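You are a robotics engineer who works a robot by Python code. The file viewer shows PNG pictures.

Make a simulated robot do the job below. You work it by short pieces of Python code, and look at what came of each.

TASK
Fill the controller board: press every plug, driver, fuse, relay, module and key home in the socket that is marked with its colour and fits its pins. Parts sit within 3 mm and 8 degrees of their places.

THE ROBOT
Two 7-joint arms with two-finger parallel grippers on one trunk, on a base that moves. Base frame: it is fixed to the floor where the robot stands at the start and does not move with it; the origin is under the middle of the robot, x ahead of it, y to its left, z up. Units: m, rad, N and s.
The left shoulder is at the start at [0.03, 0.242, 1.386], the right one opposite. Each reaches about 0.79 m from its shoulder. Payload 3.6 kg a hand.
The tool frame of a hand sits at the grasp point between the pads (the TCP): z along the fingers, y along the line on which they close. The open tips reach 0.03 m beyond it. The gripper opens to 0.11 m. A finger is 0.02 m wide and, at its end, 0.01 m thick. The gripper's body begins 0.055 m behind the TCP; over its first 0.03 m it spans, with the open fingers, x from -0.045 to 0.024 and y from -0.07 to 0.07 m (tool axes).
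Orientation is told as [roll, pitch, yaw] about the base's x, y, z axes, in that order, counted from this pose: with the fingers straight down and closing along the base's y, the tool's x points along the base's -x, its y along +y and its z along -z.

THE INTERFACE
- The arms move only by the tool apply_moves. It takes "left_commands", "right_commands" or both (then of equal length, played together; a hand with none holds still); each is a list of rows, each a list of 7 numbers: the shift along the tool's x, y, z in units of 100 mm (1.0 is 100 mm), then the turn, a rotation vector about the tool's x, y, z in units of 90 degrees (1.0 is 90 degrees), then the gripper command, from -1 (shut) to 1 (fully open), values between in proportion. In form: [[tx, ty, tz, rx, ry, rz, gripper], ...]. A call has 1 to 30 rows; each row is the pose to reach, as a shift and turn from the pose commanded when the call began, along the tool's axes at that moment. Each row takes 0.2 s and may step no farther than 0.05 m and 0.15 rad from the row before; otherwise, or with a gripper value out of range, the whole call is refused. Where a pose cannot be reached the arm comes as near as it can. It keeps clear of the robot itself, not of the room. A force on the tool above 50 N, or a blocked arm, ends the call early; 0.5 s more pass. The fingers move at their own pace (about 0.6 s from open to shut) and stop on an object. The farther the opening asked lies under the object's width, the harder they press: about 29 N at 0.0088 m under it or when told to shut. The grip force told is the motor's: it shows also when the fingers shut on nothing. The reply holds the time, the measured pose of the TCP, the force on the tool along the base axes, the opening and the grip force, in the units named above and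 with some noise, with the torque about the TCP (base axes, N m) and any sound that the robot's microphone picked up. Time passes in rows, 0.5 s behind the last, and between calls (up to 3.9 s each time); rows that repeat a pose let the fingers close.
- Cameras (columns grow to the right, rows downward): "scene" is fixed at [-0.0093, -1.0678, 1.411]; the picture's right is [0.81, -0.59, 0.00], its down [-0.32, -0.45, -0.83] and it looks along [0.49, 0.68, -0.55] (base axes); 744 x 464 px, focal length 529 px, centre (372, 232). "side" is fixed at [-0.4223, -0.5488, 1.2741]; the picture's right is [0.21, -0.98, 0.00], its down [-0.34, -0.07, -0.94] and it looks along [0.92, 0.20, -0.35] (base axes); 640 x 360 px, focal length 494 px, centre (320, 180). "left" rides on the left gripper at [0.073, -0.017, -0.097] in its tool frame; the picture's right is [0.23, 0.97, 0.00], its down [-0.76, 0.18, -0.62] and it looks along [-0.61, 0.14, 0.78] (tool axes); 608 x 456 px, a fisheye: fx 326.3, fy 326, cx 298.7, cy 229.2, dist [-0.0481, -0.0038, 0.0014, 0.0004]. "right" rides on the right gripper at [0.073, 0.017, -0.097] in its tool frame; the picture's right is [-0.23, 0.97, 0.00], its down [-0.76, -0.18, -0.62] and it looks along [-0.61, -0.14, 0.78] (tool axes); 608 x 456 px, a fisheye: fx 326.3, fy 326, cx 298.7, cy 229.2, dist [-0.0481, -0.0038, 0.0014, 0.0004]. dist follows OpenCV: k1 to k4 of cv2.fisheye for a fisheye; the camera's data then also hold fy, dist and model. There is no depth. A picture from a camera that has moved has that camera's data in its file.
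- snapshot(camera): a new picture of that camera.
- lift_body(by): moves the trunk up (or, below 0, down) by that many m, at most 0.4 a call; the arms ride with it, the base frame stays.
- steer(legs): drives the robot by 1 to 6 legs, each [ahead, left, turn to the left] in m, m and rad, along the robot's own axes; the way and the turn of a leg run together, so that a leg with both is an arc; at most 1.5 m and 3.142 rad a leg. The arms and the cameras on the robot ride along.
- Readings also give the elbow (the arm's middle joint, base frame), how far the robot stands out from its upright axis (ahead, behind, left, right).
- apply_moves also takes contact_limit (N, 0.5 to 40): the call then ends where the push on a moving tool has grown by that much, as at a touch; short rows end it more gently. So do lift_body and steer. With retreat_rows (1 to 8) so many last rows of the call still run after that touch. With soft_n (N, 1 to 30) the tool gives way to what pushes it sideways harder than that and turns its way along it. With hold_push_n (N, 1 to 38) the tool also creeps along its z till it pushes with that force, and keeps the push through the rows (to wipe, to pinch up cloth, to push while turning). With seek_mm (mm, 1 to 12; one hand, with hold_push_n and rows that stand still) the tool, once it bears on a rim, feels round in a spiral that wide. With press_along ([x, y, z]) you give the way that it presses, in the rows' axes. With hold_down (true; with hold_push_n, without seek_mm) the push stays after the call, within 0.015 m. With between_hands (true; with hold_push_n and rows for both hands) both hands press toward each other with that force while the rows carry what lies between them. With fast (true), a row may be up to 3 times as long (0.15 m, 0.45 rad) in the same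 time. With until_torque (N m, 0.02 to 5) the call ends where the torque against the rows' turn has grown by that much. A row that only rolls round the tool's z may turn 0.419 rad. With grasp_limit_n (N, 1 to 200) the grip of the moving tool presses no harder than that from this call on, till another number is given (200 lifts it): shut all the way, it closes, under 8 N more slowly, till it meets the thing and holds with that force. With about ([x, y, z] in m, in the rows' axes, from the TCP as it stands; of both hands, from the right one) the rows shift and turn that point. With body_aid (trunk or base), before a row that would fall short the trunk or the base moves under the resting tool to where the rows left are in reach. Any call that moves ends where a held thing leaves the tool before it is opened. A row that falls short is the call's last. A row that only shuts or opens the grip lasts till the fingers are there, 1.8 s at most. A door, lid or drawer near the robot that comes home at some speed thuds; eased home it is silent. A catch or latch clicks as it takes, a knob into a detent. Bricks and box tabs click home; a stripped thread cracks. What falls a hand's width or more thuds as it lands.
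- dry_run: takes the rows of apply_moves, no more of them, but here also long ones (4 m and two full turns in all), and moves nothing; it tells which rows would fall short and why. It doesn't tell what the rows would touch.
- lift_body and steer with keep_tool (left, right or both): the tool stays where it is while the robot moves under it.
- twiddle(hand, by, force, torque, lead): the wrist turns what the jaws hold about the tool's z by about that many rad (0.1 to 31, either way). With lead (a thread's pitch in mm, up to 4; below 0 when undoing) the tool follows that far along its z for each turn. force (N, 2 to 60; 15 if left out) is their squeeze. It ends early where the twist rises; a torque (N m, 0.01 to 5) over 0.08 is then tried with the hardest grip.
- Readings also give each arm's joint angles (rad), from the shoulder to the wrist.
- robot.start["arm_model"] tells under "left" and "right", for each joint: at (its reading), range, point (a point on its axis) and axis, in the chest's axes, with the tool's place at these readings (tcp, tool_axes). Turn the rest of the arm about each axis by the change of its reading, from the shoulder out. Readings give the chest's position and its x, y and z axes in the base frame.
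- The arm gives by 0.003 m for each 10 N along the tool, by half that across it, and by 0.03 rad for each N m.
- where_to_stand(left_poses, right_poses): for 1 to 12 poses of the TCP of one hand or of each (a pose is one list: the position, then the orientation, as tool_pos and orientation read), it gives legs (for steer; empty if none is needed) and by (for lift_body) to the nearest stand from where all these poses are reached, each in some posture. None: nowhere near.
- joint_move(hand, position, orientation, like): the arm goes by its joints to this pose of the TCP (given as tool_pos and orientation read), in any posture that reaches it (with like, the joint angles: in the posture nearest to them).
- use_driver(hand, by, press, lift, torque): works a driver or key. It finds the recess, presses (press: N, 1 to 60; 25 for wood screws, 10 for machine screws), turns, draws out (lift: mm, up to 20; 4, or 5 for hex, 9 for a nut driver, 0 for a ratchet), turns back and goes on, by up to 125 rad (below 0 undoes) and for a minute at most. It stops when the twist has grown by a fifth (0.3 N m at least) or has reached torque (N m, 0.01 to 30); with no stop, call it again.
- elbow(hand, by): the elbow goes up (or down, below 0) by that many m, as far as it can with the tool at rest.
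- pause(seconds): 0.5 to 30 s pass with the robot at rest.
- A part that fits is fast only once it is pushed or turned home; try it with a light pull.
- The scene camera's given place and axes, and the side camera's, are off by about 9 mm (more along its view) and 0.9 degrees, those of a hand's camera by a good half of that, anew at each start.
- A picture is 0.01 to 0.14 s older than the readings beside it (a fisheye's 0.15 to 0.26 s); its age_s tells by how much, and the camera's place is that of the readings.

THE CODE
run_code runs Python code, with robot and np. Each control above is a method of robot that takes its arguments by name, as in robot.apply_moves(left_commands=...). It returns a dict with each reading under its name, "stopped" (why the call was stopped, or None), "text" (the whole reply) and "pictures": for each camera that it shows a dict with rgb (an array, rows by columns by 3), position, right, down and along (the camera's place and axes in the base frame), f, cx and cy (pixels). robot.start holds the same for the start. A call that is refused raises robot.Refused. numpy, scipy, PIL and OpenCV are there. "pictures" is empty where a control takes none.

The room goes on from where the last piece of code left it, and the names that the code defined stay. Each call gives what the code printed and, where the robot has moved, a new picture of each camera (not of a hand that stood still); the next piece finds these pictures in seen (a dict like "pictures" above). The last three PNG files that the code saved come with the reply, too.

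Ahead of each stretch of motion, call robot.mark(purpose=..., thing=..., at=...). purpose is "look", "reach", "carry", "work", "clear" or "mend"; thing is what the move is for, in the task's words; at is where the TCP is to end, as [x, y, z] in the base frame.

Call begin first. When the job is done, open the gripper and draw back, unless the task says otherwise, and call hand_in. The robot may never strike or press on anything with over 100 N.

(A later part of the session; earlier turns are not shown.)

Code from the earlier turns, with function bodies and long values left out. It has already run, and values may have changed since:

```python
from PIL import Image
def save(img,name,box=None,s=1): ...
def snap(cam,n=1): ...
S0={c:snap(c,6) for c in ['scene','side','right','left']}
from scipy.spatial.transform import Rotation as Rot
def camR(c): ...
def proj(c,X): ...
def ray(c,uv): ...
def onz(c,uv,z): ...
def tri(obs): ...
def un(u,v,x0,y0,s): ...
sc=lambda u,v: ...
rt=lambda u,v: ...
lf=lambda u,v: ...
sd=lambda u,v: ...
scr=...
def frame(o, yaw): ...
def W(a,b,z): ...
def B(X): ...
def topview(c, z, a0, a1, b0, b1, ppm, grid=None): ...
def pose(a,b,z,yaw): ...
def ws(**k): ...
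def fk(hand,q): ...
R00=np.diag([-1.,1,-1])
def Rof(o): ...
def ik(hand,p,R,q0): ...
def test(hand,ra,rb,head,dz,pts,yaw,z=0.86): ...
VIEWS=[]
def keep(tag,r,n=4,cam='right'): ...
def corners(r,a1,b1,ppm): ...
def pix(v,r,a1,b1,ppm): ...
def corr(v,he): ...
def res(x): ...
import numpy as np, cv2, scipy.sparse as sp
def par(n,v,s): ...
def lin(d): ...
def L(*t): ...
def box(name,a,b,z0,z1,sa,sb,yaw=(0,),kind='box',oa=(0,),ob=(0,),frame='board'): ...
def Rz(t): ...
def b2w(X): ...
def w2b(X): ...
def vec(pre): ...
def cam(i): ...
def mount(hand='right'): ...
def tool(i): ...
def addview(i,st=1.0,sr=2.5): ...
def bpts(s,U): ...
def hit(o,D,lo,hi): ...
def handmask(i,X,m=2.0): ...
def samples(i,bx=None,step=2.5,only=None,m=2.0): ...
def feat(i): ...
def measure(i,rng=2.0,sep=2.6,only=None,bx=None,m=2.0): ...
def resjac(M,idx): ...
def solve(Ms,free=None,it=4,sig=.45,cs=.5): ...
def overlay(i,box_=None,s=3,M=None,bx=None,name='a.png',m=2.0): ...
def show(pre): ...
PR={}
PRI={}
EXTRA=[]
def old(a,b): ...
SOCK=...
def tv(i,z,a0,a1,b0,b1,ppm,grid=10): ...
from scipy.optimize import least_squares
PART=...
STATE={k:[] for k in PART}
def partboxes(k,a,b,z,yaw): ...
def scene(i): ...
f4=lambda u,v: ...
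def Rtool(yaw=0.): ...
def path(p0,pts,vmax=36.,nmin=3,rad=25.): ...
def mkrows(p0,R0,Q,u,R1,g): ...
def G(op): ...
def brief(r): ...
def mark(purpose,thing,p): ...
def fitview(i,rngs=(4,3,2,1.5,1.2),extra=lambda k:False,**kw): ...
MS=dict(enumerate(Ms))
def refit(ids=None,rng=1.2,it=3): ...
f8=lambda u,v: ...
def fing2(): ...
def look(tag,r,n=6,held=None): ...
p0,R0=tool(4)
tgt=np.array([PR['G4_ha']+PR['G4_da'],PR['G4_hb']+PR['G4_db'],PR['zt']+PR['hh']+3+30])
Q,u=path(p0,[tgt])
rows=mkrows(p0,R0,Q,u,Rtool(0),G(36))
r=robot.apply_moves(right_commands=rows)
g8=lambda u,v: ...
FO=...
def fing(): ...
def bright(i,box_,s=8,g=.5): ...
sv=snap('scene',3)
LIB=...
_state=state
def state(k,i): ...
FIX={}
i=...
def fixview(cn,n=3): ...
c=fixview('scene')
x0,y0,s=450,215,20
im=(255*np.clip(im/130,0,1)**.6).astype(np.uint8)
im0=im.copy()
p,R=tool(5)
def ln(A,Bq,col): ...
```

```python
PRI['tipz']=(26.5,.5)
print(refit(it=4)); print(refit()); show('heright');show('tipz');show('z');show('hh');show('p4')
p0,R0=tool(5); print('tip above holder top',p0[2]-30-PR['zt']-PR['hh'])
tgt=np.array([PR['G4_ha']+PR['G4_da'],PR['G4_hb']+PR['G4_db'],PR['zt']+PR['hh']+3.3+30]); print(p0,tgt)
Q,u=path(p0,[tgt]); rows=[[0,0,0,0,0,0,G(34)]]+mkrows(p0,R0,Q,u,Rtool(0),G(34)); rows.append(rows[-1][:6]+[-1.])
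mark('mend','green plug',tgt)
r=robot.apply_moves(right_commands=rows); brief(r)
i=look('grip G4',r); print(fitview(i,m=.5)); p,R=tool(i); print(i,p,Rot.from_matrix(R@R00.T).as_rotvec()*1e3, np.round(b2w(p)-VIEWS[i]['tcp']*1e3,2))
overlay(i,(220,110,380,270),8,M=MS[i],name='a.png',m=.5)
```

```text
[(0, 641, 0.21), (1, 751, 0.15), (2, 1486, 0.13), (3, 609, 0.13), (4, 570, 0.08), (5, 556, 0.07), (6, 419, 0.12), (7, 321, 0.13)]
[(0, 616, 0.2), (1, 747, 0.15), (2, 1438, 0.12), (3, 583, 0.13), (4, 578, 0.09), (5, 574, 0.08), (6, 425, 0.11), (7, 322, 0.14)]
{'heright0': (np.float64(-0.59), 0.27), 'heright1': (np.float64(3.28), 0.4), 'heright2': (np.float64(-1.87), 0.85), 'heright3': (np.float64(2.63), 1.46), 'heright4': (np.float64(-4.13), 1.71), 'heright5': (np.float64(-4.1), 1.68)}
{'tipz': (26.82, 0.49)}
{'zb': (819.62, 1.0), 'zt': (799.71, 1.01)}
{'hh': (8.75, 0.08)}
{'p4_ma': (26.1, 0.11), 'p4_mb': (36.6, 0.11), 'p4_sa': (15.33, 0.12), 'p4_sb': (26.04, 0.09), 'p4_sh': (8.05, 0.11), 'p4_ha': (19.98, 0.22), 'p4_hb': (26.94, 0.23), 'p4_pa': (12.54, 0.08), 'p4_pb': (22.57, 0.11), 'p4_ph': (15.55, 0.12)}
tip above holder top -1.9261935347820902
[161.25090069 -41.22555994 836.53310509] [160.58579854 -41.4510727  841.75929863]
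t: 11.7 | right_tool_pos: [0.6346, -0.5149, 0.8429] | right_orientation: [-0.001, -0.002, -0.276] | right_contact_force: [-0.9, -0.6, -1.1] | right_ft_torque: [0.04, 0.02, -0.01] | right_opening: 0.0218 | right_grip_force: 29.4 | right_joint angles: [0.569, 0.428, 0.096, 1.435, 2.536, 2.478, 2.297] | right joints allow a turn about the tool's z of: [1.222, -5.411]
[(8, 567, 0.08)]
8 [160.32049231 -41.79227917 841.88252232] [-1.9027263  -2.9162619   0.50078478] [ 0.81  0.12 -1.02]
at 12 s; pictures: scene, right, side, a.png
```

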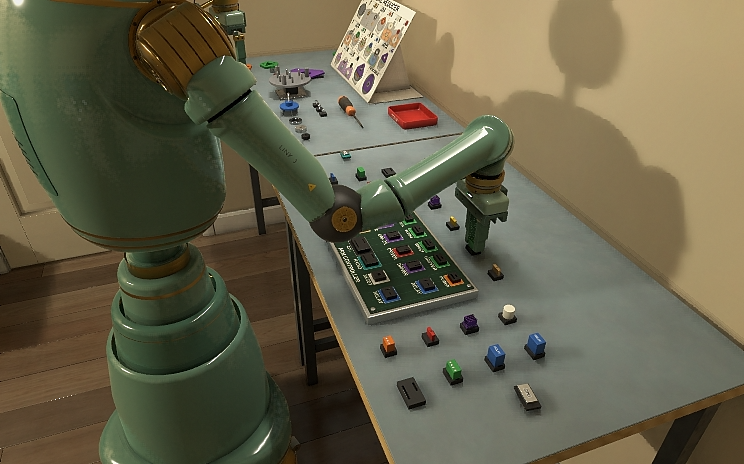

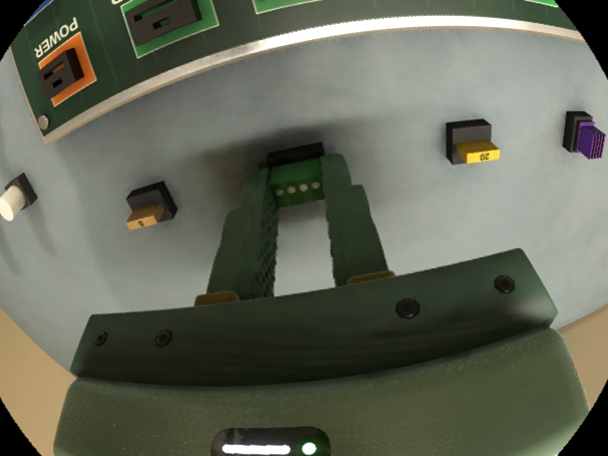

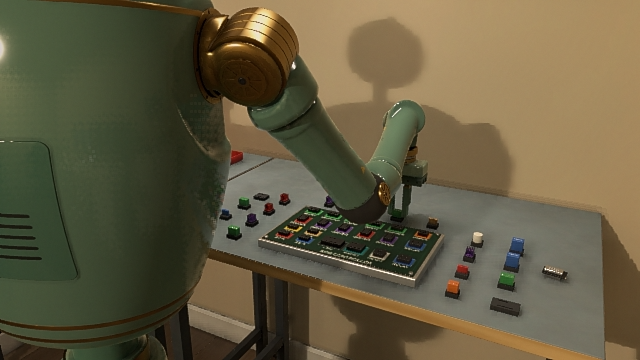

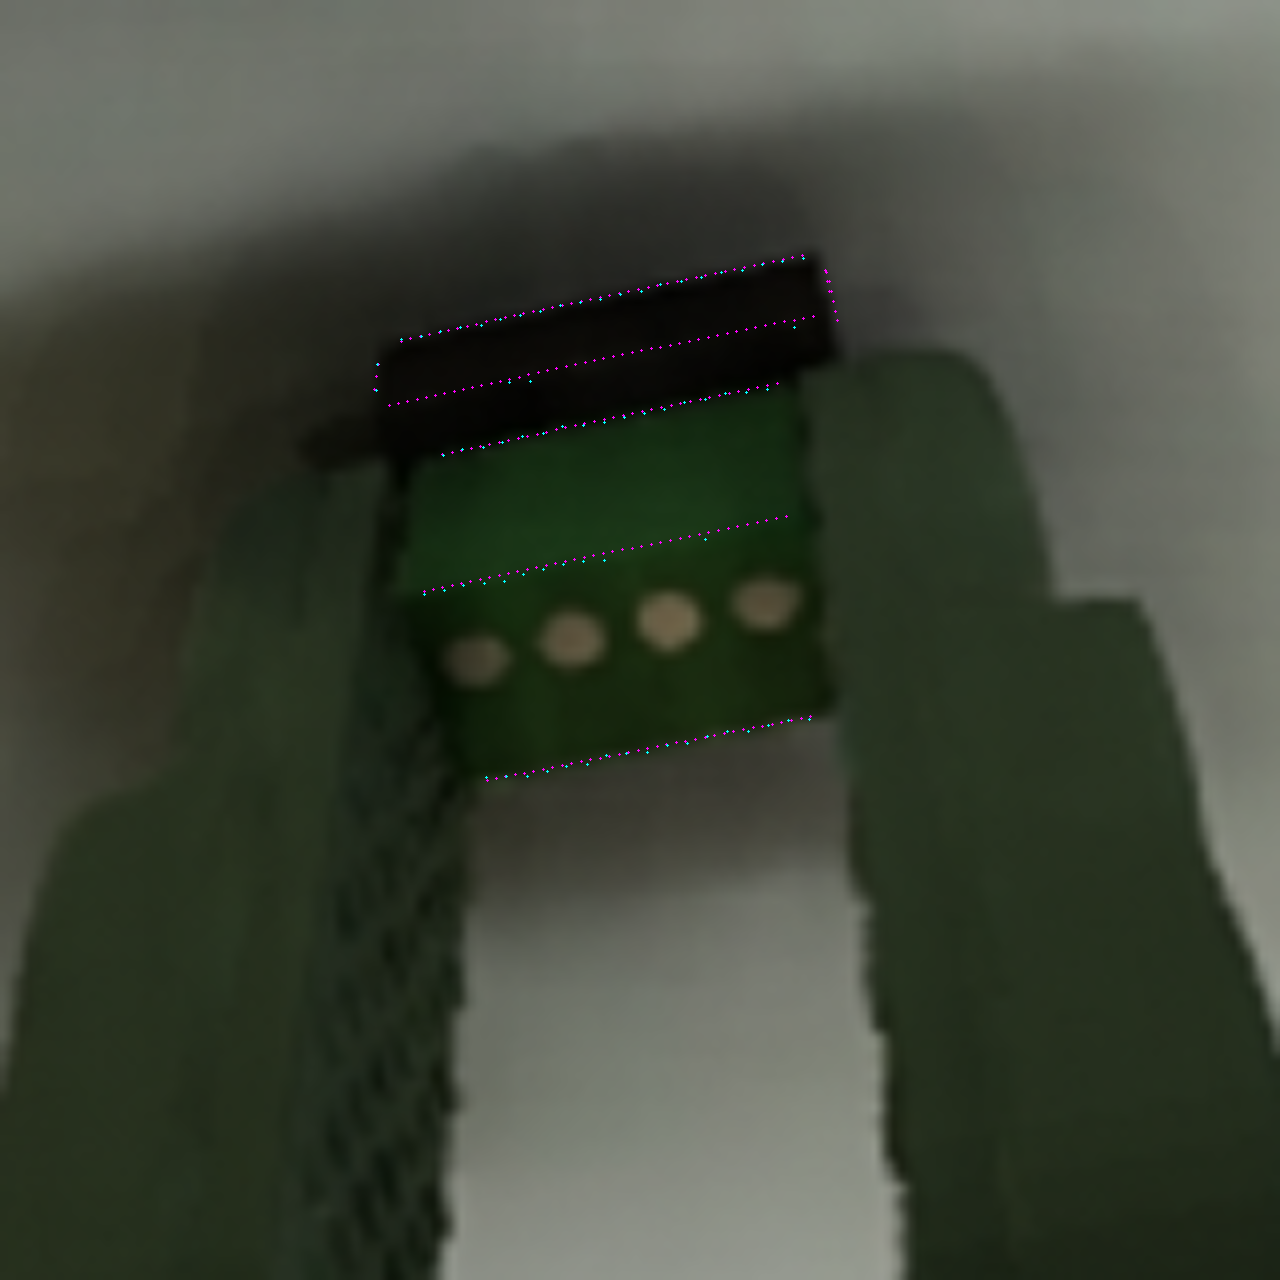

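```python
LIB3=r'''
def scene(i):
    bx=[box('case',[0],[0],['zt'],['zb',-1.],[200],[336],kind='occ')]
    for k,(t,_,_) in SOCK.items():
        bx.append(box('m_'+k,[k+'_a'],[k+'_b'],['zb'],['zb'],[t+'_ma'],[t+'_mb'],kind='flat'))
        bx.append(box('s_'+k,[k+'_a'],[k+'_b'],['zb'],['zb',t+'_sh'],[t+'_sa'],[t+'_sb']))
    for k,(t,_,_) in PART.items():
        bx.append(box('h_'+k,[k+'_ha'],[k+'_hb'],['zt'],['zt','hh'],[t+'_ha'],[t+'_hb']))
        s=state(k,i); pre='w%d_'%i
        if s=='holder':
            if t not in('cp','ra'): bx+=partboxes(k,[k+'_ha',k+'_da'],[k+'_hb',k+'_db'],['zt','hh'],[k+'_dy'])
            elif k+'_la' in PR: bx+=partboxes(k,[k+'_la'],[k+'_lb'],['zt',t+'_lz'],[k+'_ly'])
        elif s=='hand':
            if pre+'a' in PR: bx+=partboxes(k,[pre+'a'],[pre+'b'],[pre+'z'],[pre+'y'])
        else: bx+=partboxes(k,[s+'_a',k+'_ea'],[s+'_b',k+'_eb'],['zb',t+'_sh',k+'_ez'],[k+'_ey'])
    return bx
def yawof(R): return Rot.from_matrix(R@R00.T).as_rotvec()[2]*1e3
def tilt(R): return np.round(Rot.from_matrix(R@R00.T).as_rotvec()*1e3,1)
def partpos(k):
    t=PART[k][0]
    if t in('cp','ra'): return np.array([PR[k+'_la'],PR[k+'_lb'],PR['zt']+PR[t+'_lz']]),PR[k+'_ly']
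    return np.array([PR[k+'_ha']+PR[k+'_da'],PR[k+'_hb']+PR[k+'_db'],PR['zt']+PR['hh']]),PR[k+'_dy']
def sockpos(s): return np.array([PR[s+'_a'],PR[s+'_b'],PR['zb']+PR[SOCK[s][0]+'_sh']])
def setp(n,v,s): PR[n]=float(v); PRI[n]=(float(v),float(s))
def heldfit(i,k,sa=.5,sb=.2,sz=.1,rngs=(4,3,2,1.5)):
    """camera on the board first, then the held part"""
    off=GR[k]['off']; pre='w%d_'%i; t=PART[k][0]; v=VIEWS[i]
    hx,hy=(PR[t+'_pa']/2,PR[t+'_pb']/2) if not GR[k].get('turn') else (PR[t+'_pb']/2,PR[t+'_pa']/2)
    v['held']=([off[0]-hx-1.5,-hy-1.5,off[2]-25],[off[0]+hx+1.5,hy+1.5,off[2]+4]); STATE[k].append((i,'hand'))
    st=fitview(i,rngs); p,R=tool(i); X=p+R@off; y0=yawof(R)+GR[k]['yaw']
    if GR[k].get('turn'): sa,sb=sb,sa
    setp(pre+'a',X[0],sa);setp(pre+'b',X[1],sb);setp(pre+'z',X[2],sz);setp(pre+'y',y0,15)
    held=v['held']; v['held']=None
    for rng in(1.8,1.3,1.2):
        M=measure(i,rng,only=lambda n:n in('p_'+k,'u_'+k),m=.5); s2=solve([M],free=lambda n:n.startswith(pre),cs=.4,it=3)
    v['held']=held; Xf=np.array([PR[pre+c] for c in'abz'])
    print('view',i,st,s2,'part fit minus grasp',np.round(Xf-X,2),'yaw',round(PR[pre+'y'],1),'vs',round(y0,1),'tool',np.round(p,2),tilt(R))
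    return Xf,PR[pre+'y'],X
def crop(i,s=6,box_=(215,95,385,255),g=.6):
    h=VIEWS[i].get('held'); VIEWS[i]['held']=None
    a=bright(i,box_,s,g); b=a.copy(); sm=samples(i,step=1.5,m=.5); VIEWS[i]['held']=h
    for p in (sm['uv']-box_[:2]+.5)*s-.5: cv2.circle(b,(int(round(p[0])),int(round(p[1]))),1,(255,0,255),-1)
    return np.hstack([a,b])
def run(rows,**kw):
    t=robot.dry_run(right_commands=rows)['text']
    if 'every row is in reach' not in t: raise RuntimeError(t)
    r=robot.apply_moves(right_commands=rows,**kw); short(r); return r
def short(r):
    import re
    ex=[l for l in r['text'].split('\n') if not l.startswith(('left','right_','right joints','trunk','robot x','stands','chest','t:'))]
    Rb=Rz(PR['oyaw']/1e3); F=np.array(r['right_contact_force'])@Rb
    print('t',r['t'],'tcp',np.round(w2b(np.array(r['right_tool_pos'])*1e3),1),'F',np.round(F,1),'T',np.round(np.array(r['right_ft_torque'])@Rb,2),'open',r['right_opening'],r['right_grip_force'],'elbow z',r['right_elbow'][2],'stop',r['stopped'],ex)
'''
open('lib3.py','w').write(LIB3); exec(LIB3)
GR={}
def grasped(k,i,turn=False):
    p,R=tool(i); X,y=partpos(k); off=R.T@(X-p); GR[k]=dict(off=off.copy(),yaw=y-yawof(R),turn=turn,i=i); print('in hand',np.round(off,2),round(GR[k]['yaw'],1))
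refit([8]); grasped('G4',8)
k,s='G4','WRIST'
p0,R0=tool(8); R1=Rtool(0); tgt=sockpos(s)+[0,0,11]-R1@GR[k]['off']
Q,u=path(p0,[p0+[0,0,tgt[2]-p0[2]+22],tgt+[0,0,22],tgt],vmax=30,rad=22); print(np.round(Q,1))
mark('carry','green plug',tgt)
r=run(mkrows(p0,R0,Q,np.clip(u*1.5-.3,0,1),R1,-1))
i=look('over '+s,r); X,y,Xg=heldfit(i,k); print('to socket',sockpos(s)-X)
Image.fromarray(crop(i)).save('a.png'); overlay(i,(0,0,608,260),3,name='b.png')
```

```text
in hand [-0.24  0.39 33.47] 3.9
[[160.3 -41.8 844. ]
 [160.3 -41.8 851.6]
 [160.3 -41.8 867.2]
 [153.1 -40.2 890.2]
 [129.3 -34.9 894.3]
 [104.7 -29.5 894.3]
 [ 80.1 -24.1 892.8]
 [ 71.4 -22.1 881.9]
 [ 71.4 -22.1 874.3]
 [ 71.4 -22.1 872.3]]
t 14.1 tcp [ 72.5 -22.8 873.1] F [-0.6  0.4  0.3] T [-0.01  0.04  0.01] open 0.0218 29.7 elbow z 0.9516 stop None []
view 9 [(9, 1483, 0.18)] [(9, 42, 0.15)] part fit minus grasp [ 0.3  -0.    0.01] yaw -2.8 vs 4.5 tool [ 69.83 -21.61 872.53] [0.6 3.8 0.6]
to socket [  1.36594093  -0.54658213 -11.28371345]
at 14 s; pictures: scene, right, side, b.png
```

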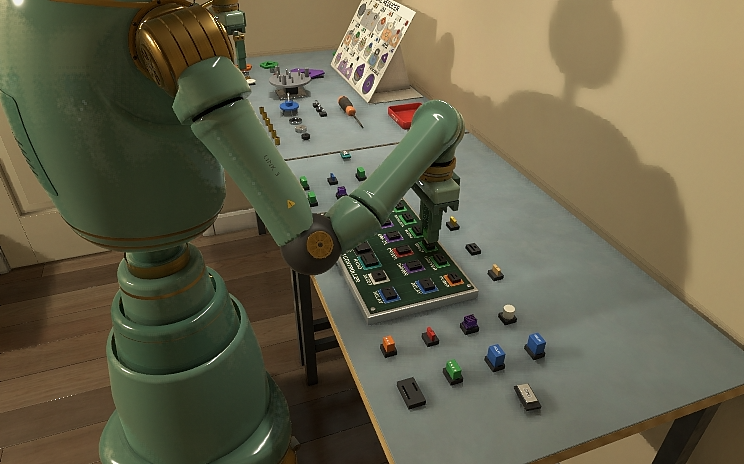

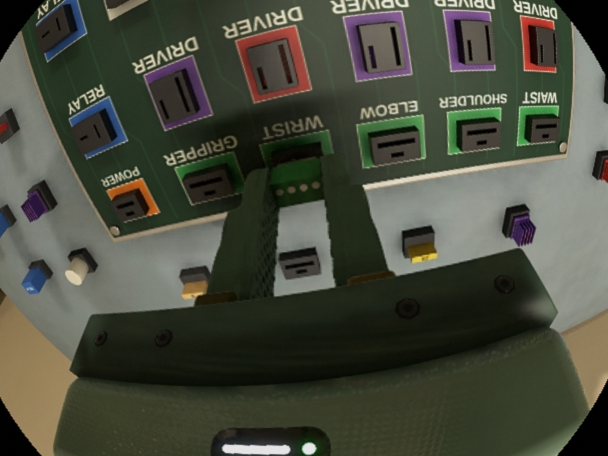

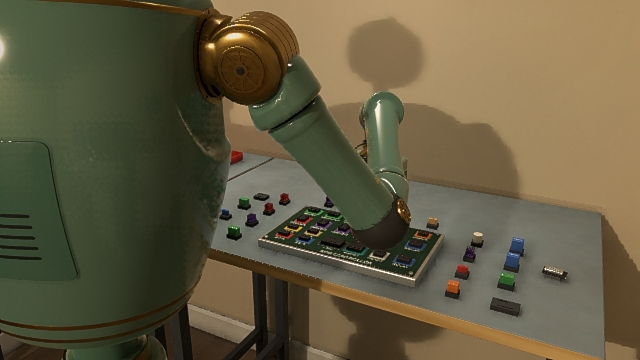

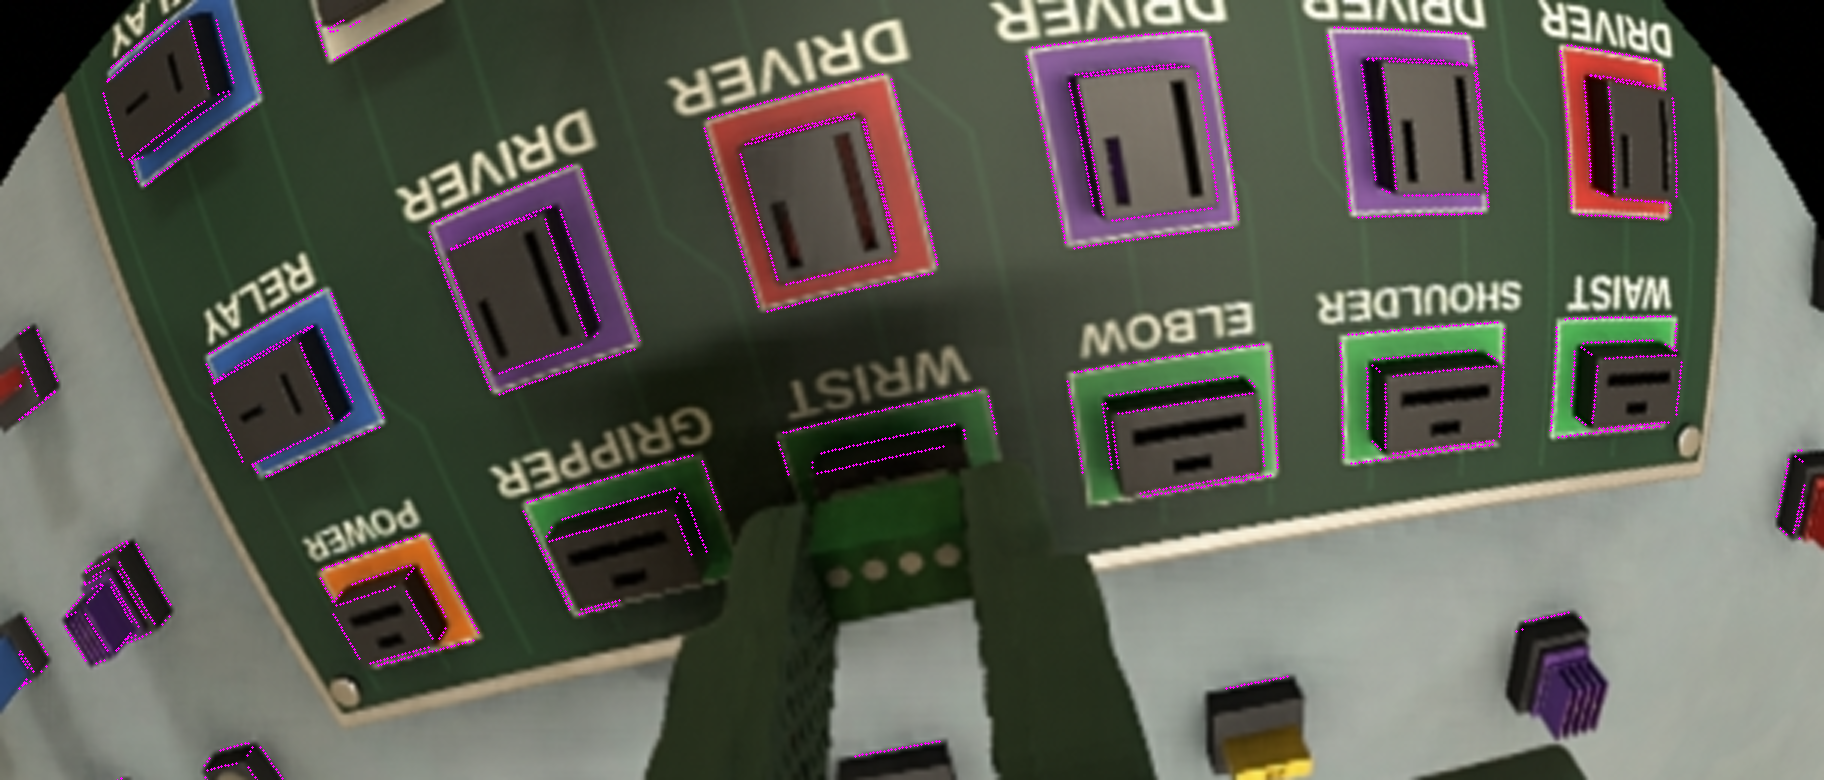

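```python
print(refit()); X,y,Xg=heldfit(9,'G4'); print('to socket',sockpos('WRIST')-X)
def patch(i,c,z,h=16,ppm=12,g=.6):
    cc=cam(i); aa=np.arange(h,-h,-1/ppm); A_,B_=np.meshgrid(c[0]+aa,c[1]+aa,indexing='ij')
    uv=proj(cc,np.stack([A_,B_,z+0*A_],-1)).astype(np.float32); f=cv2.remap(cc['f32'],uv[...,0],uv[...,1],cv2.INTER_CUBIC)
    im=(255*np.clip(f/np.percentile(f,99),0,1)**g).astype(np.uint8); n=len(aa)
    for d in range(-h,h+1,2):
        x=int((h-d)*ppm); L_=12 if d%10==0 else 5
        for q in(((x,0),(x,L_)),((0,x),(L_,x)),((x,n-1),(x,n-1-L_)),((n-1,x),(n-1-L_,x))): cv2.line(im,*q,(255,255,0),1)
    cv2.drawMarker(im,(h*ppm,h*ppm),(255,0,255),0,12,1); return im
hz=PR['zt']+PR['hh']
row1=[patch(9,(PR['G4_ha'],PR['G4_hb']),hz)]+[patch(9,sockpos(s),sockpos(s)[2]) for s in('GRIPPER','ELBOW','SHOULDER')]
row2=[patch(9,sockpos(s),sockpos(s)[2]) for s in('WAIST','POWER','D4','D3')]
row3=[patch(9,sockpos(s),sockpos(s)[2]) for s in('RELAY1','D5','D2','D1')]
Image.fromarray(np.vstack([np.hstack(row1),np.hstack(row2),np.hstack(row3)])).save('b.png')
Image.fromarray(crop(9)).save('a.png')
print({s:np.round(sockpos(s),2).tolist() for s in SOCK})
```

```text
[(0, 615, 0.21), (1, 747, 0.15), (2, 1406, 0.14), (3, 588, 0.13), (4, 578, 0.09), (5, 582, 0.08), (6, 426, 0.13), (7, 321, 0.13), (8, 562, 0.07), (9, 1466, 0.1)]
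view 9 [(9, 1465, 0.1)] [(9, 42, 0.15)] part fit minus grasp [ 0.33 -0.    0.01] yaw -2.6 vs 4.8 tool [ 69.91 -21.66 872.78] [0.7 5.8 0.8]
to socket [  1.26147032  -0.48122359 -11.38293865]
{'WAIST': [71.64, 128.96, 827.93], 'SHOULDER': [71.62, 78.71, 827.93], 'ELBOW': [71.58, 28.43, 827.93], 'WRIST': [71.55, -21.72, 827.93], 'GRIPPER': [71.54, -72.16, 827.93], 'POWER': [71.51, -128.46, 827.74], 'D1': [19.59, 128.97, 827.9], 'D2': [19.64, 78.78, 827.9], 'D3': [19.63, 28.52, 827.9], 'D4': [19.56, -21.7, 827.9], 'D5': [19.54, -72.02, 827.9], 'RELAY1': [19.46, -128.37, 827.85], 'F20': [-26.59, 127.2, 827.89], 'F5': [-26.61, 78.91, 827.89], 'F10': [-62.68, 127.25, 827.89], 'F15': [-62.73, 78.95, 827.89], 'CPU': [-50.64, 20.68, 827.95], 'RADIO': [-50.85, -29.89, 827.69], 'RESET': [-50.41, -79.04, 827.5], 'RELAY2': [-50.76, -128.29, 827.85]}
at 14 s; pictures: b.png
```

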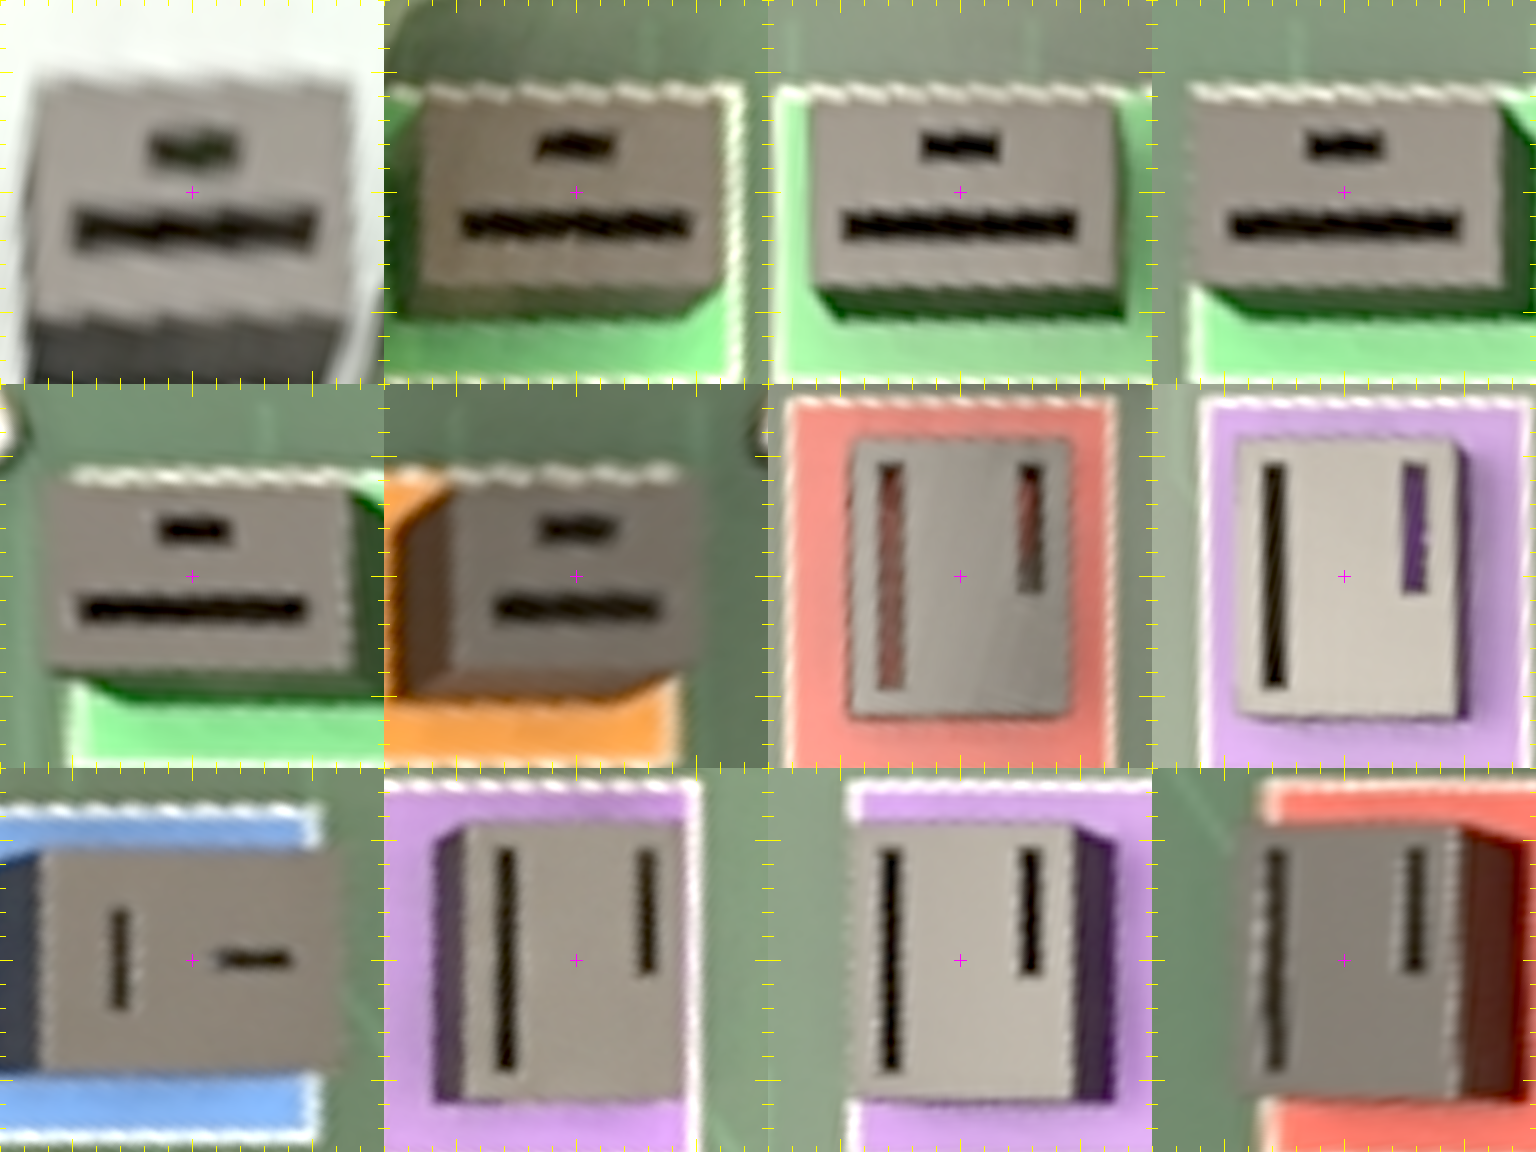

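```python
def insrows(i,X,y,s,extra=1.5,z1=8.5,step=1.,g=-1,fixtilt=True):
    p0,R0=tool(i); d=sockpos(s)-X; dyaw=-y/1e3
    R1=Rz(dyaw)@(Rz(yawof(R0)/1e3)@R00 if fixtilt else R0); off=R0.T@(X-p0)
    zs=[min(-d[2],(z1-d[2])/2),min(-d[2],z1)]+list(np.arange(min(-d[2],z1)-step,-extra-1e-6,-step)); Q=[];u=[]
    for j,z in enumerate(zs):
        w=.7 if j==0 else 1.; Rw=R0@Rot.from_rotvec(Rot.from_matrix(R0.T@R1).as_rotvec()*w).as_matrix()
        Q.append(np.r_[X[:2]+d[:2]*w,sockpos(s)[2]+z]-Rw@off); u.append(w)
    return mkrows(p0,R0,Q,u,R1,g),Q[-1]
rows,pe=insrows(9,X-[.15,0,0],(y+4.8)/2,'WRIST'); print(len(rows))
mark('work','green plug',pe)
r=run(rows,contact_limit=8)
i=look('in WRIST',r); X,y,Xg=heldfit(i,'G4'); print('to socket',sockpos('WRIST')-X)
Image.fromarray(crop(i,5)).save('a.png')
```

```text
12
t 16.9 tcp [ 72.8 -23.6 866.1] F [-2.8 -0.2  1.9] T [0.03 0.09 0.  ] open 0.0218 28.7 elbow z 0.9516 stop stopped in row 11 (right hand): the force on the tool changed by as much as was asked; the commanded pose now lies on the row's line, as far along as the tool got ["stopped in row 11 (right hand): the force on the tool changed by as much as was asked; the commanded pose now lies on the row's line, as far along as the tool got"]
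view 10 [(10, 1455, 0.11)] [(10, 48, 0.22)] part fit minus grasp [ 0.17 -0.    0.04] yaw -4.2 vs 4.6 tool [ 72.   -22.05 864.67] [2.3 4.5 0.7]
to socket [-0.71406262 -0.14862672 -3.30737112]
at 17 s; pictures: scene, right, side, a.png
```

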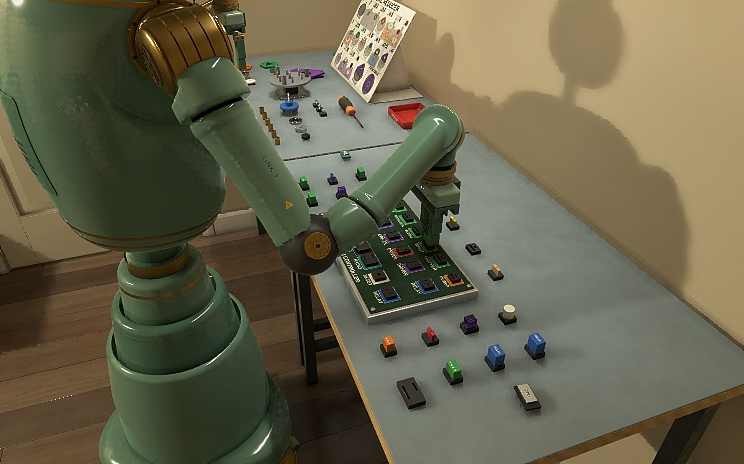

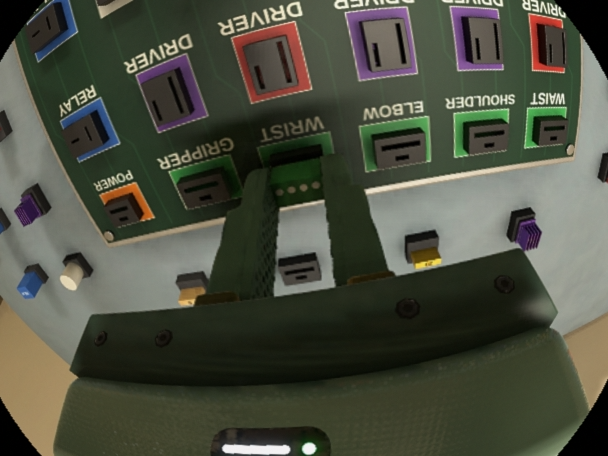

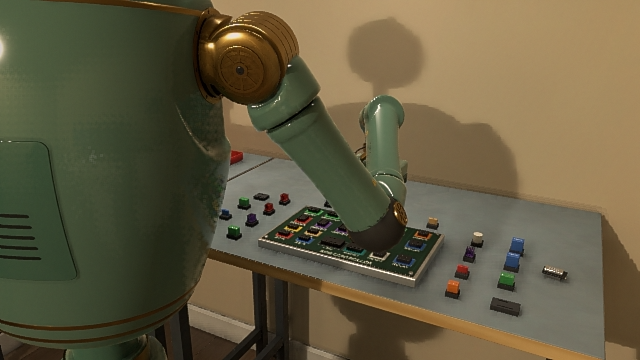

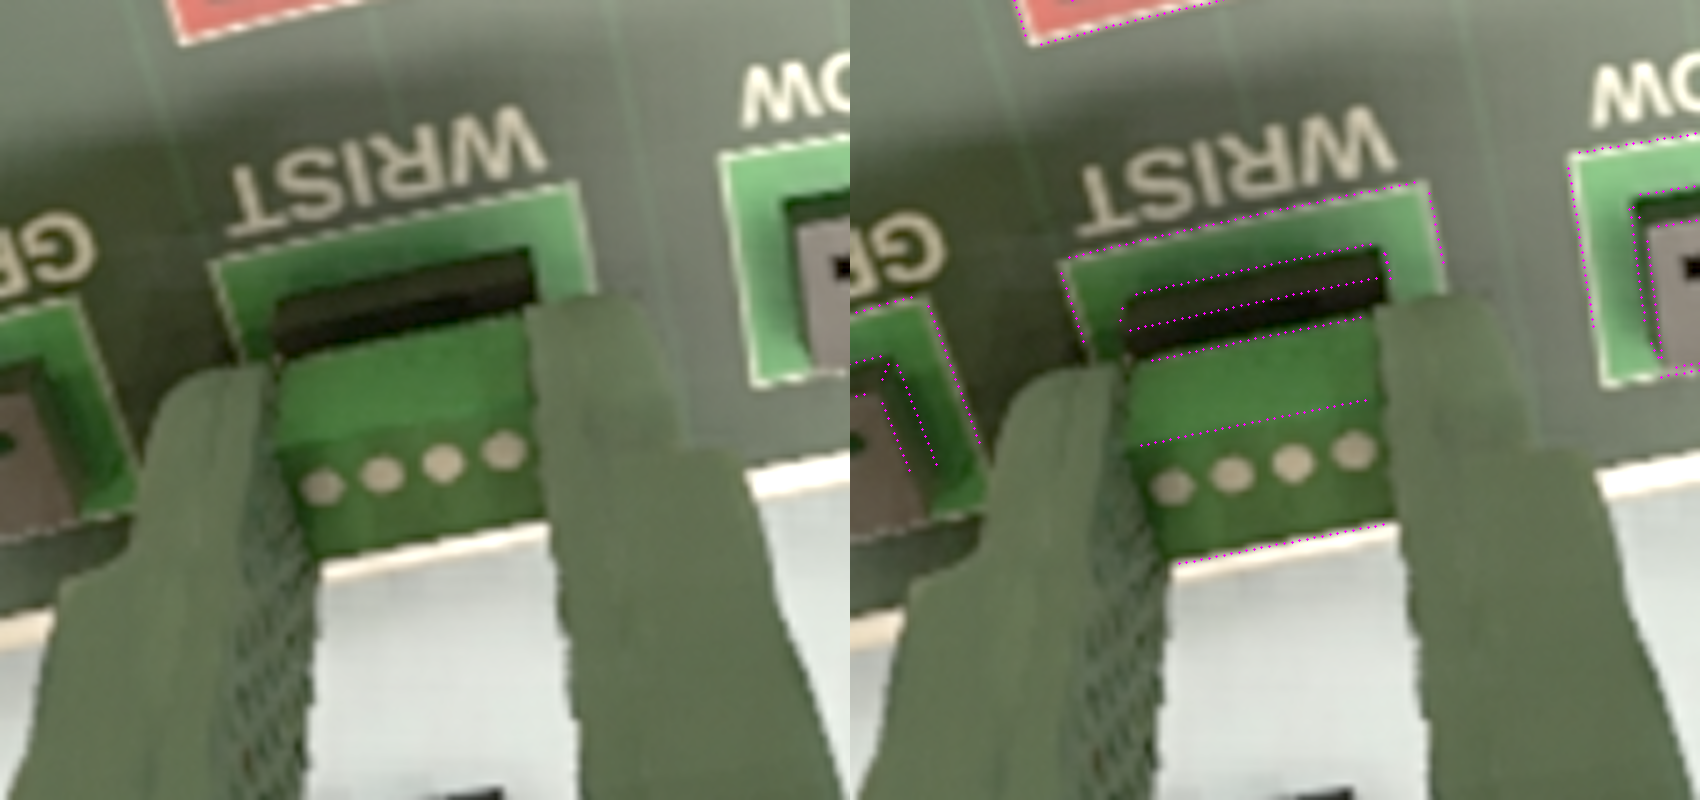

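```python
p0,R0=tool(10)
Q=[p0+[-.6,-.1,-z] for z in(1.5,3,4.5,6,7.5,9)]; rows=mkrows(p0,R0,Q,np.zeros(len(Q)),R0,-1)
mark('work','green plug',p0-[.6,0,3.3])
r=run(rows)
i=look('press WRIST',r); X,y,Xg=heldfit(i,'G4',sz=.5); print('to socket',sockpos('WRIST')-X)
Image.fromarray(crop(i,5)).save('a.png')
```

```text
t 18.2 tcp [ 71.7 -23.  862. ] F [-3.5  2.5 11.7] T [0.05 0.1  0.02] open 0.0218 29.1 elbow z 0.9457 stop None ['heard: snap']
view 11 [(11, 1492, 0.12)] [(11, 47, 0.31)] part fit minus grasp [-0.15  0.    0.89] yaw -0.7 vs 5.1 tool [ 71.85 -22.14 861.63] [4.4 1.  1.2]
to socket [-0.35378928 -0.12893682 -1.11228311]
at 18 s; pictures: scene, right, side, a.png
```

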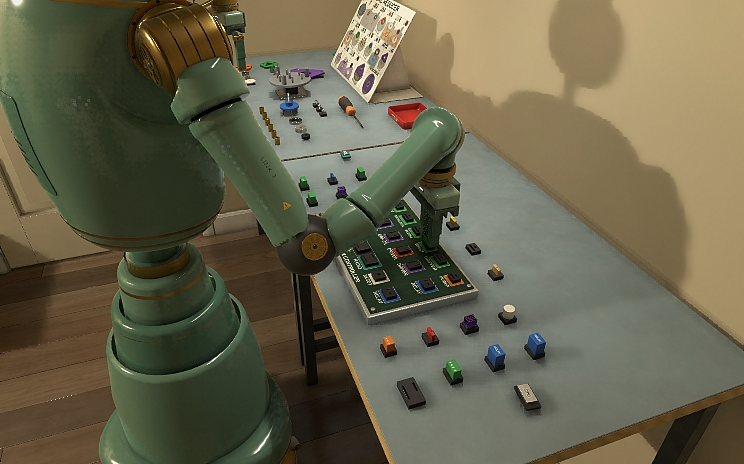

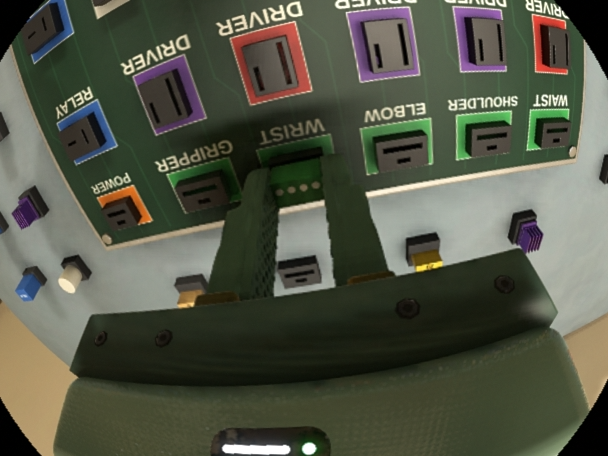

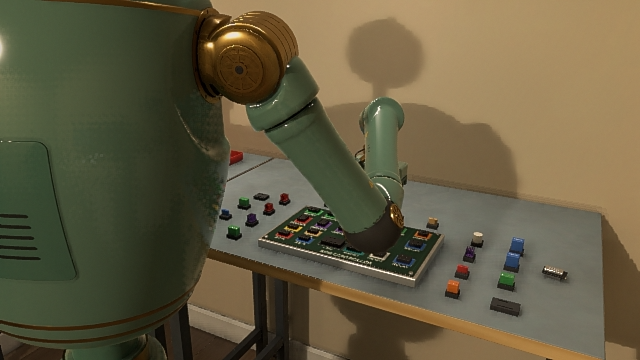

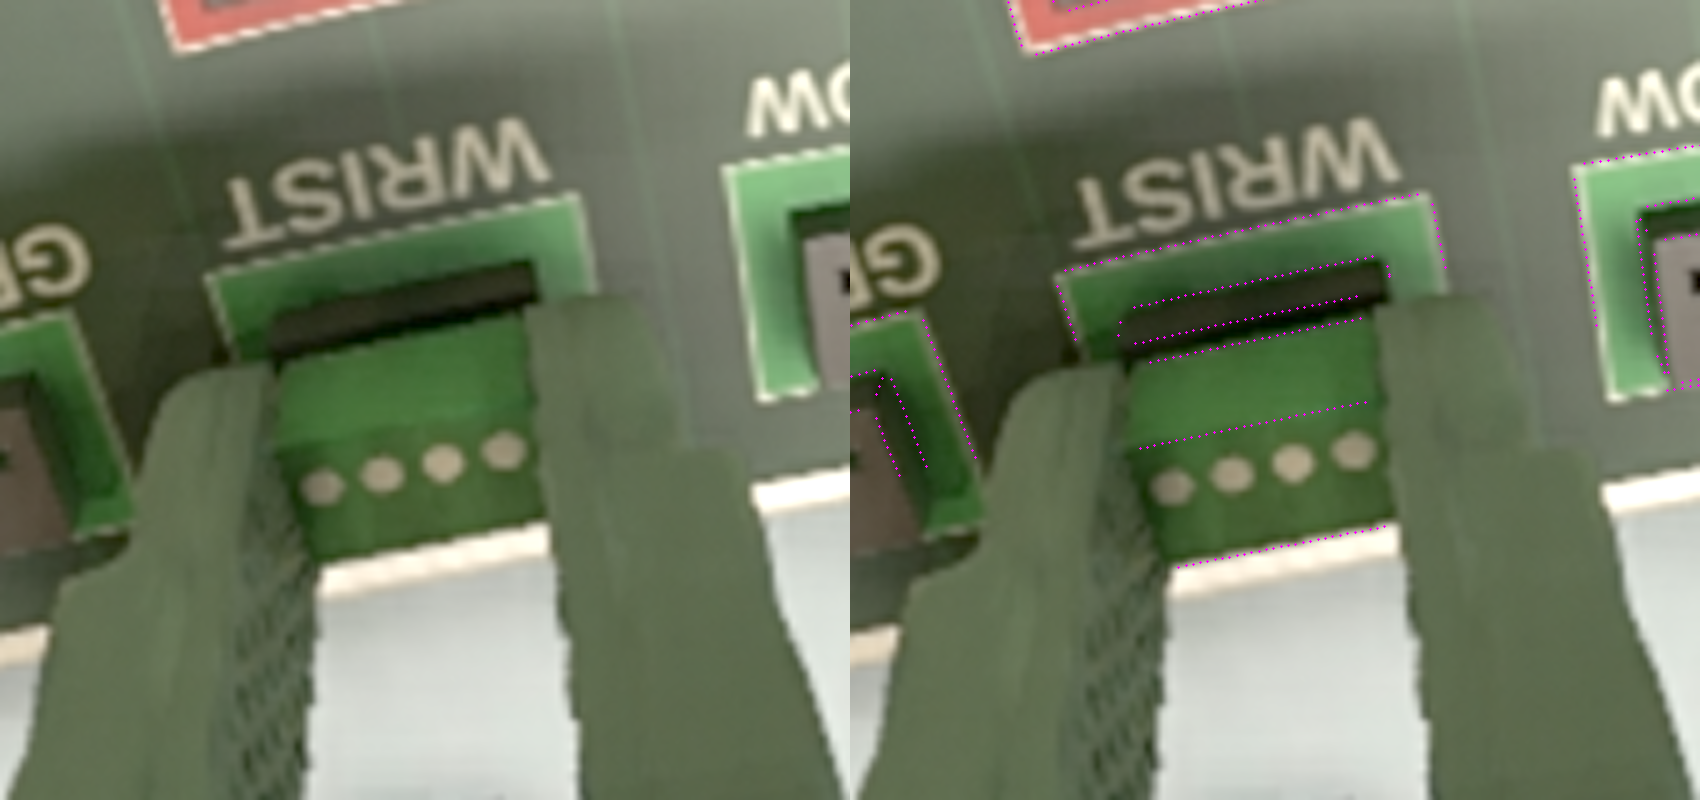

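```python
LIB4=r'''
ST=globals().get('ST',{})
def settle(rows): return rows+[rows[-1]]
def clear(k,s,thing,margin=9,up=24):
    """unload, open, rise; ST['cmd'] is where the arm would go without the load"""
    i=ST['i']; pa,R0=tool(i); pc=ST['cmd']; op=VIEWS[i]['open']*1e3+margin; t=PART[k][0]
    un_=pa-[0,0,.7]; h=max(up,PR[t+'_ph']+(PR['dr_uh'] if t=='dr' else 0)+6)
    rows=mkrows(pc,R0,[(pc+un_)/2,un_,un_],[0,0,0],R0,[-1,-1,G(op)])
    Q,u=path(un_,[pa+[0,0,h]]); rows+=mkrows(pc,R0,Q,0*u,R0,G(op))
    mark('clear',thing,Q[-1]); r=run(rows)
    setp(k+'_ea',0,.6);setp(k+'_eb',0,.6);setp(k+'_ez',0,1.5);setp(k+'_ey',0,20)
    STATE[k].append((len(VIEWS),s)); i=look('left '+s,r,4)
    st=fitview(i,extra=lambda n:n.startswith(k+'_e')); ST.update(i=i,op=op,cmd=tool(i)[0])
    print('seated',k,s,st,{c:round(PR[k+'_e'+c],2) for c in'abzy'})
def top(k):
    t=PART[k][0]; return partpos(k)[0][2]+PR[t+'_ph']+(PR['dr_uh'] if t=='dr' else 0)+(PR.get(t+'_uh',0) if t in('cp','ra') else 0)
def reach(k,thing,op,yaw=0,zt=896,gap=7):
    p0,R0=tool(ST['i']); X,y=partpos(k); tgt=np.r_[X[:2],top(k)+gap+30]; R1=Rtool(yaw+np.degrees(y/1e3)*(PART[k][0] in('cp','ra')))
    d=tgt-p0; d[2]=0; e=d/np.linalg.norm(d); zt=max(zt,p0[2])
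    pts=([np.r_[p0[:2],zt]+e*min(25,np.linalg.norm(d)/4)] if p0[2]<zt-1 else [])+[np.r_[tgt[:2],zt]-e*12,tgt]
    Q,u=path(p0,pts,vmax=40,rad=30)
    mark('reach',thing,tgt); r=run(settle(mkrows(p0,R0,Q,np.clip(u*1.2,0,1),R1,np.interp(u,[.15,.6],[G(ST['op']),G(op)]))))
    i=look('hover '+k,r); st=fitview(i); own=lambda n:n.startswith((k+'_h',k+'_d',k+'_l'))
    st=fitview(i,(1.5,1.2),extra=own); ST.update(i=i,op=op,R=R1); p,R=tool(i); X,y=partpos(k)
    print('hover',k,i,st,'part-tool',np.round(X-p,2),'yaw',round(y,1),tilt(R)); return i
def grip(k,thing,w,tip=3.3,turn=False,dx=0.):
    p0,R0=tool(ST['i']); X,y=partpos(k); tgt=X+[0,0,tip+30]+ST['R']@[dx,0,0]; Q,u=path(p0,[tgt])
    rows=mkrows(p0,R0,Q,np.clip(u*1.5,0,1),ST['R'],G(ST['op'])); 
    uu=np.clip(u*1.6,0,1); Q2=Q.copy(); Q2[:,:2]=p0[:2]+uu[:,None]*(tgt[:2]-p0[:2]); rows=mkrows(p0,R0,Q2,uu,ST['R'],G(ST['op']))
    rows.append(rows[-1][:6]+[-1.]); mark('reach',thing,tgt); r=run(rows)
    i=look('grip '+k,r); fitview(i,m=.5); st=fitview(i,(1.2,),extra=lambda n:n.startswith((k+'_d',k+'_l')),m=.5); ST['i']=i
    print('grip',i,st,end=' '); grasped(k,i,turn)
    if not(w-2.5<r['right_opening']*1e3<w+.9): raise RuntimeError('opening is not the part width')
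    return i
def carry(k,s,thing,zb=866,hov=11):
    p0,R0=tool(ST['i']); off=GR[k]['off']; R1=Rz(-GR[k]['yaw']/1e3 if abs(GR[k]['yaw'])>12 else 0)@R00
    tgt=sockpos(s)+[0,0,hov]-R1@off; z=zb+off[2]
    Q,u=path(p0,[np.r_[p0[:2],z],np.r_[tgt[:2],z],tgt],vmax=38,rad=22)
    h=np.linalg.norm(Q[:,:2]-p0[:2],axis=1)/np.linalg.norm(tgt[:2]-p0[:2])
    mark('carry',thing,tgt); r=run(settle(mkrows(p0,R0,Q,h,R1,-1)))
    if r['stopped'] or abs(r['right_opening']-VIEWS[ST['i']]['open'])>.0008: raise RuntimeError('hold changed')
    i=look('over '+s,r); X,y,Xg=heldfit(i,k); ST.update(i=i,X=X,y=y,Xg=Xg); print('to socket',np.round(sockpos(s)-X,2)); return i
def enter(k,s,thing,zend=1.6):
    i=ST['i']; X=(ST['X']+ST['Xg'])/2 if np.linalg.norm(ST['X']-ST['Xg'])<.6 else ST['X']; p0,R0=tool(i)
    y=(ST['y']+yawof(R0)+GR[k]['yaw'])/2
    rows,pe=insrows(i,X,y,s,extra=-zend,step=1.15); mark('work',thing,pe); r=run(rows,contact_limit=6)
    i=look('in '+s,r,4); X,y,Xg=heldfit(i,k); d=sockpos(s)-Xg; print('entered',np.round(d,2))
    ST.update(i=i,X=X,y=y,Xg=Xg,cmd=tool(i)[0] if r['stopped'] else pe,r=r); return -d[2]
def press(k,s,thing,over=6.):
    i=ST['i']; pa,R0=tool(i); pc=ST['cmd']; d=sockpos(s)-ST['Xg']; pe=np.r_[pc[:2],pa[2]+d[2]-over]
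    n=max(3,int(np.ceil((pc[2]-pe[2])/1.8))); Q=[pc+(pe-pc)*(j+1)/n for j in range(n)]
    mark('work',thing,pa+[0,0,d[2]]); r=run(mkrows(pc,R0,Q,np.zeros(n),R0,-1))
    i=look('press '+s,r,4); X,y,Xg=heldfit(i,k); d=sockpos(s)-Xg; print('pressed',np.round(d,2))
    ST.update(i=i,X=X,y=y,Xg=Xg,cmd=pe,r=r); return ('snap' in r['text'] or 'click' in r['text']),-d[2]
def sheet(ids,s=4,box_=(220,110,380,235),name='a.png'):
    ims=[]
    for i in ids:
        c=crop(i,s,box_); w=c.shape[1]//2; im=np.vstack([c[:,:w],c[:,w:]]); cv2.putText(im,VIEWS[i]['tag'],(5,18),0,.6,(255,255,0),2); ims.append(im)
    Image.fromarray(np.hstack(ims)).save(name)
'''
open('lib4.py','w').write(LIB4); exec(LIB4)
ST.update(i=11,cmd=tool(10)[0]+[-.6,-.1,-9])
clear('G4','WRIST','green plug'); a=ST['i']
b=reach('FT','tan 5 A fuse',31)
sheet([a,b],5)
```

```text
t 20.2 tcp [ 73.3 -24.3 887. ] F [0.4 0.7 0.1] T [-0.    0.01  0.  ] open 0.0308 0.1 elbow z 0.9605 stop None []
seated G4 WRIST [(12, 1520, 0.11)] {'a': -0.44, 'b': -0.23, 'z': 2.21, 'y': -4.36}
t 22.1 tcp [ 162.8 -126.7  858.5] F [-0.4  0.3 -0.3] T [-0.    0.01  0.01] open 0.0308 0.0 elbow z 0.9778 stop None []
hover FT 13 [(13, 423, 0.14)] part-tool [ -0.36   1.38 -49.63] yaw -8.0 [3.6 5.4 1.6]
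at 22 s; pictures: scene, right, side, a.png
```

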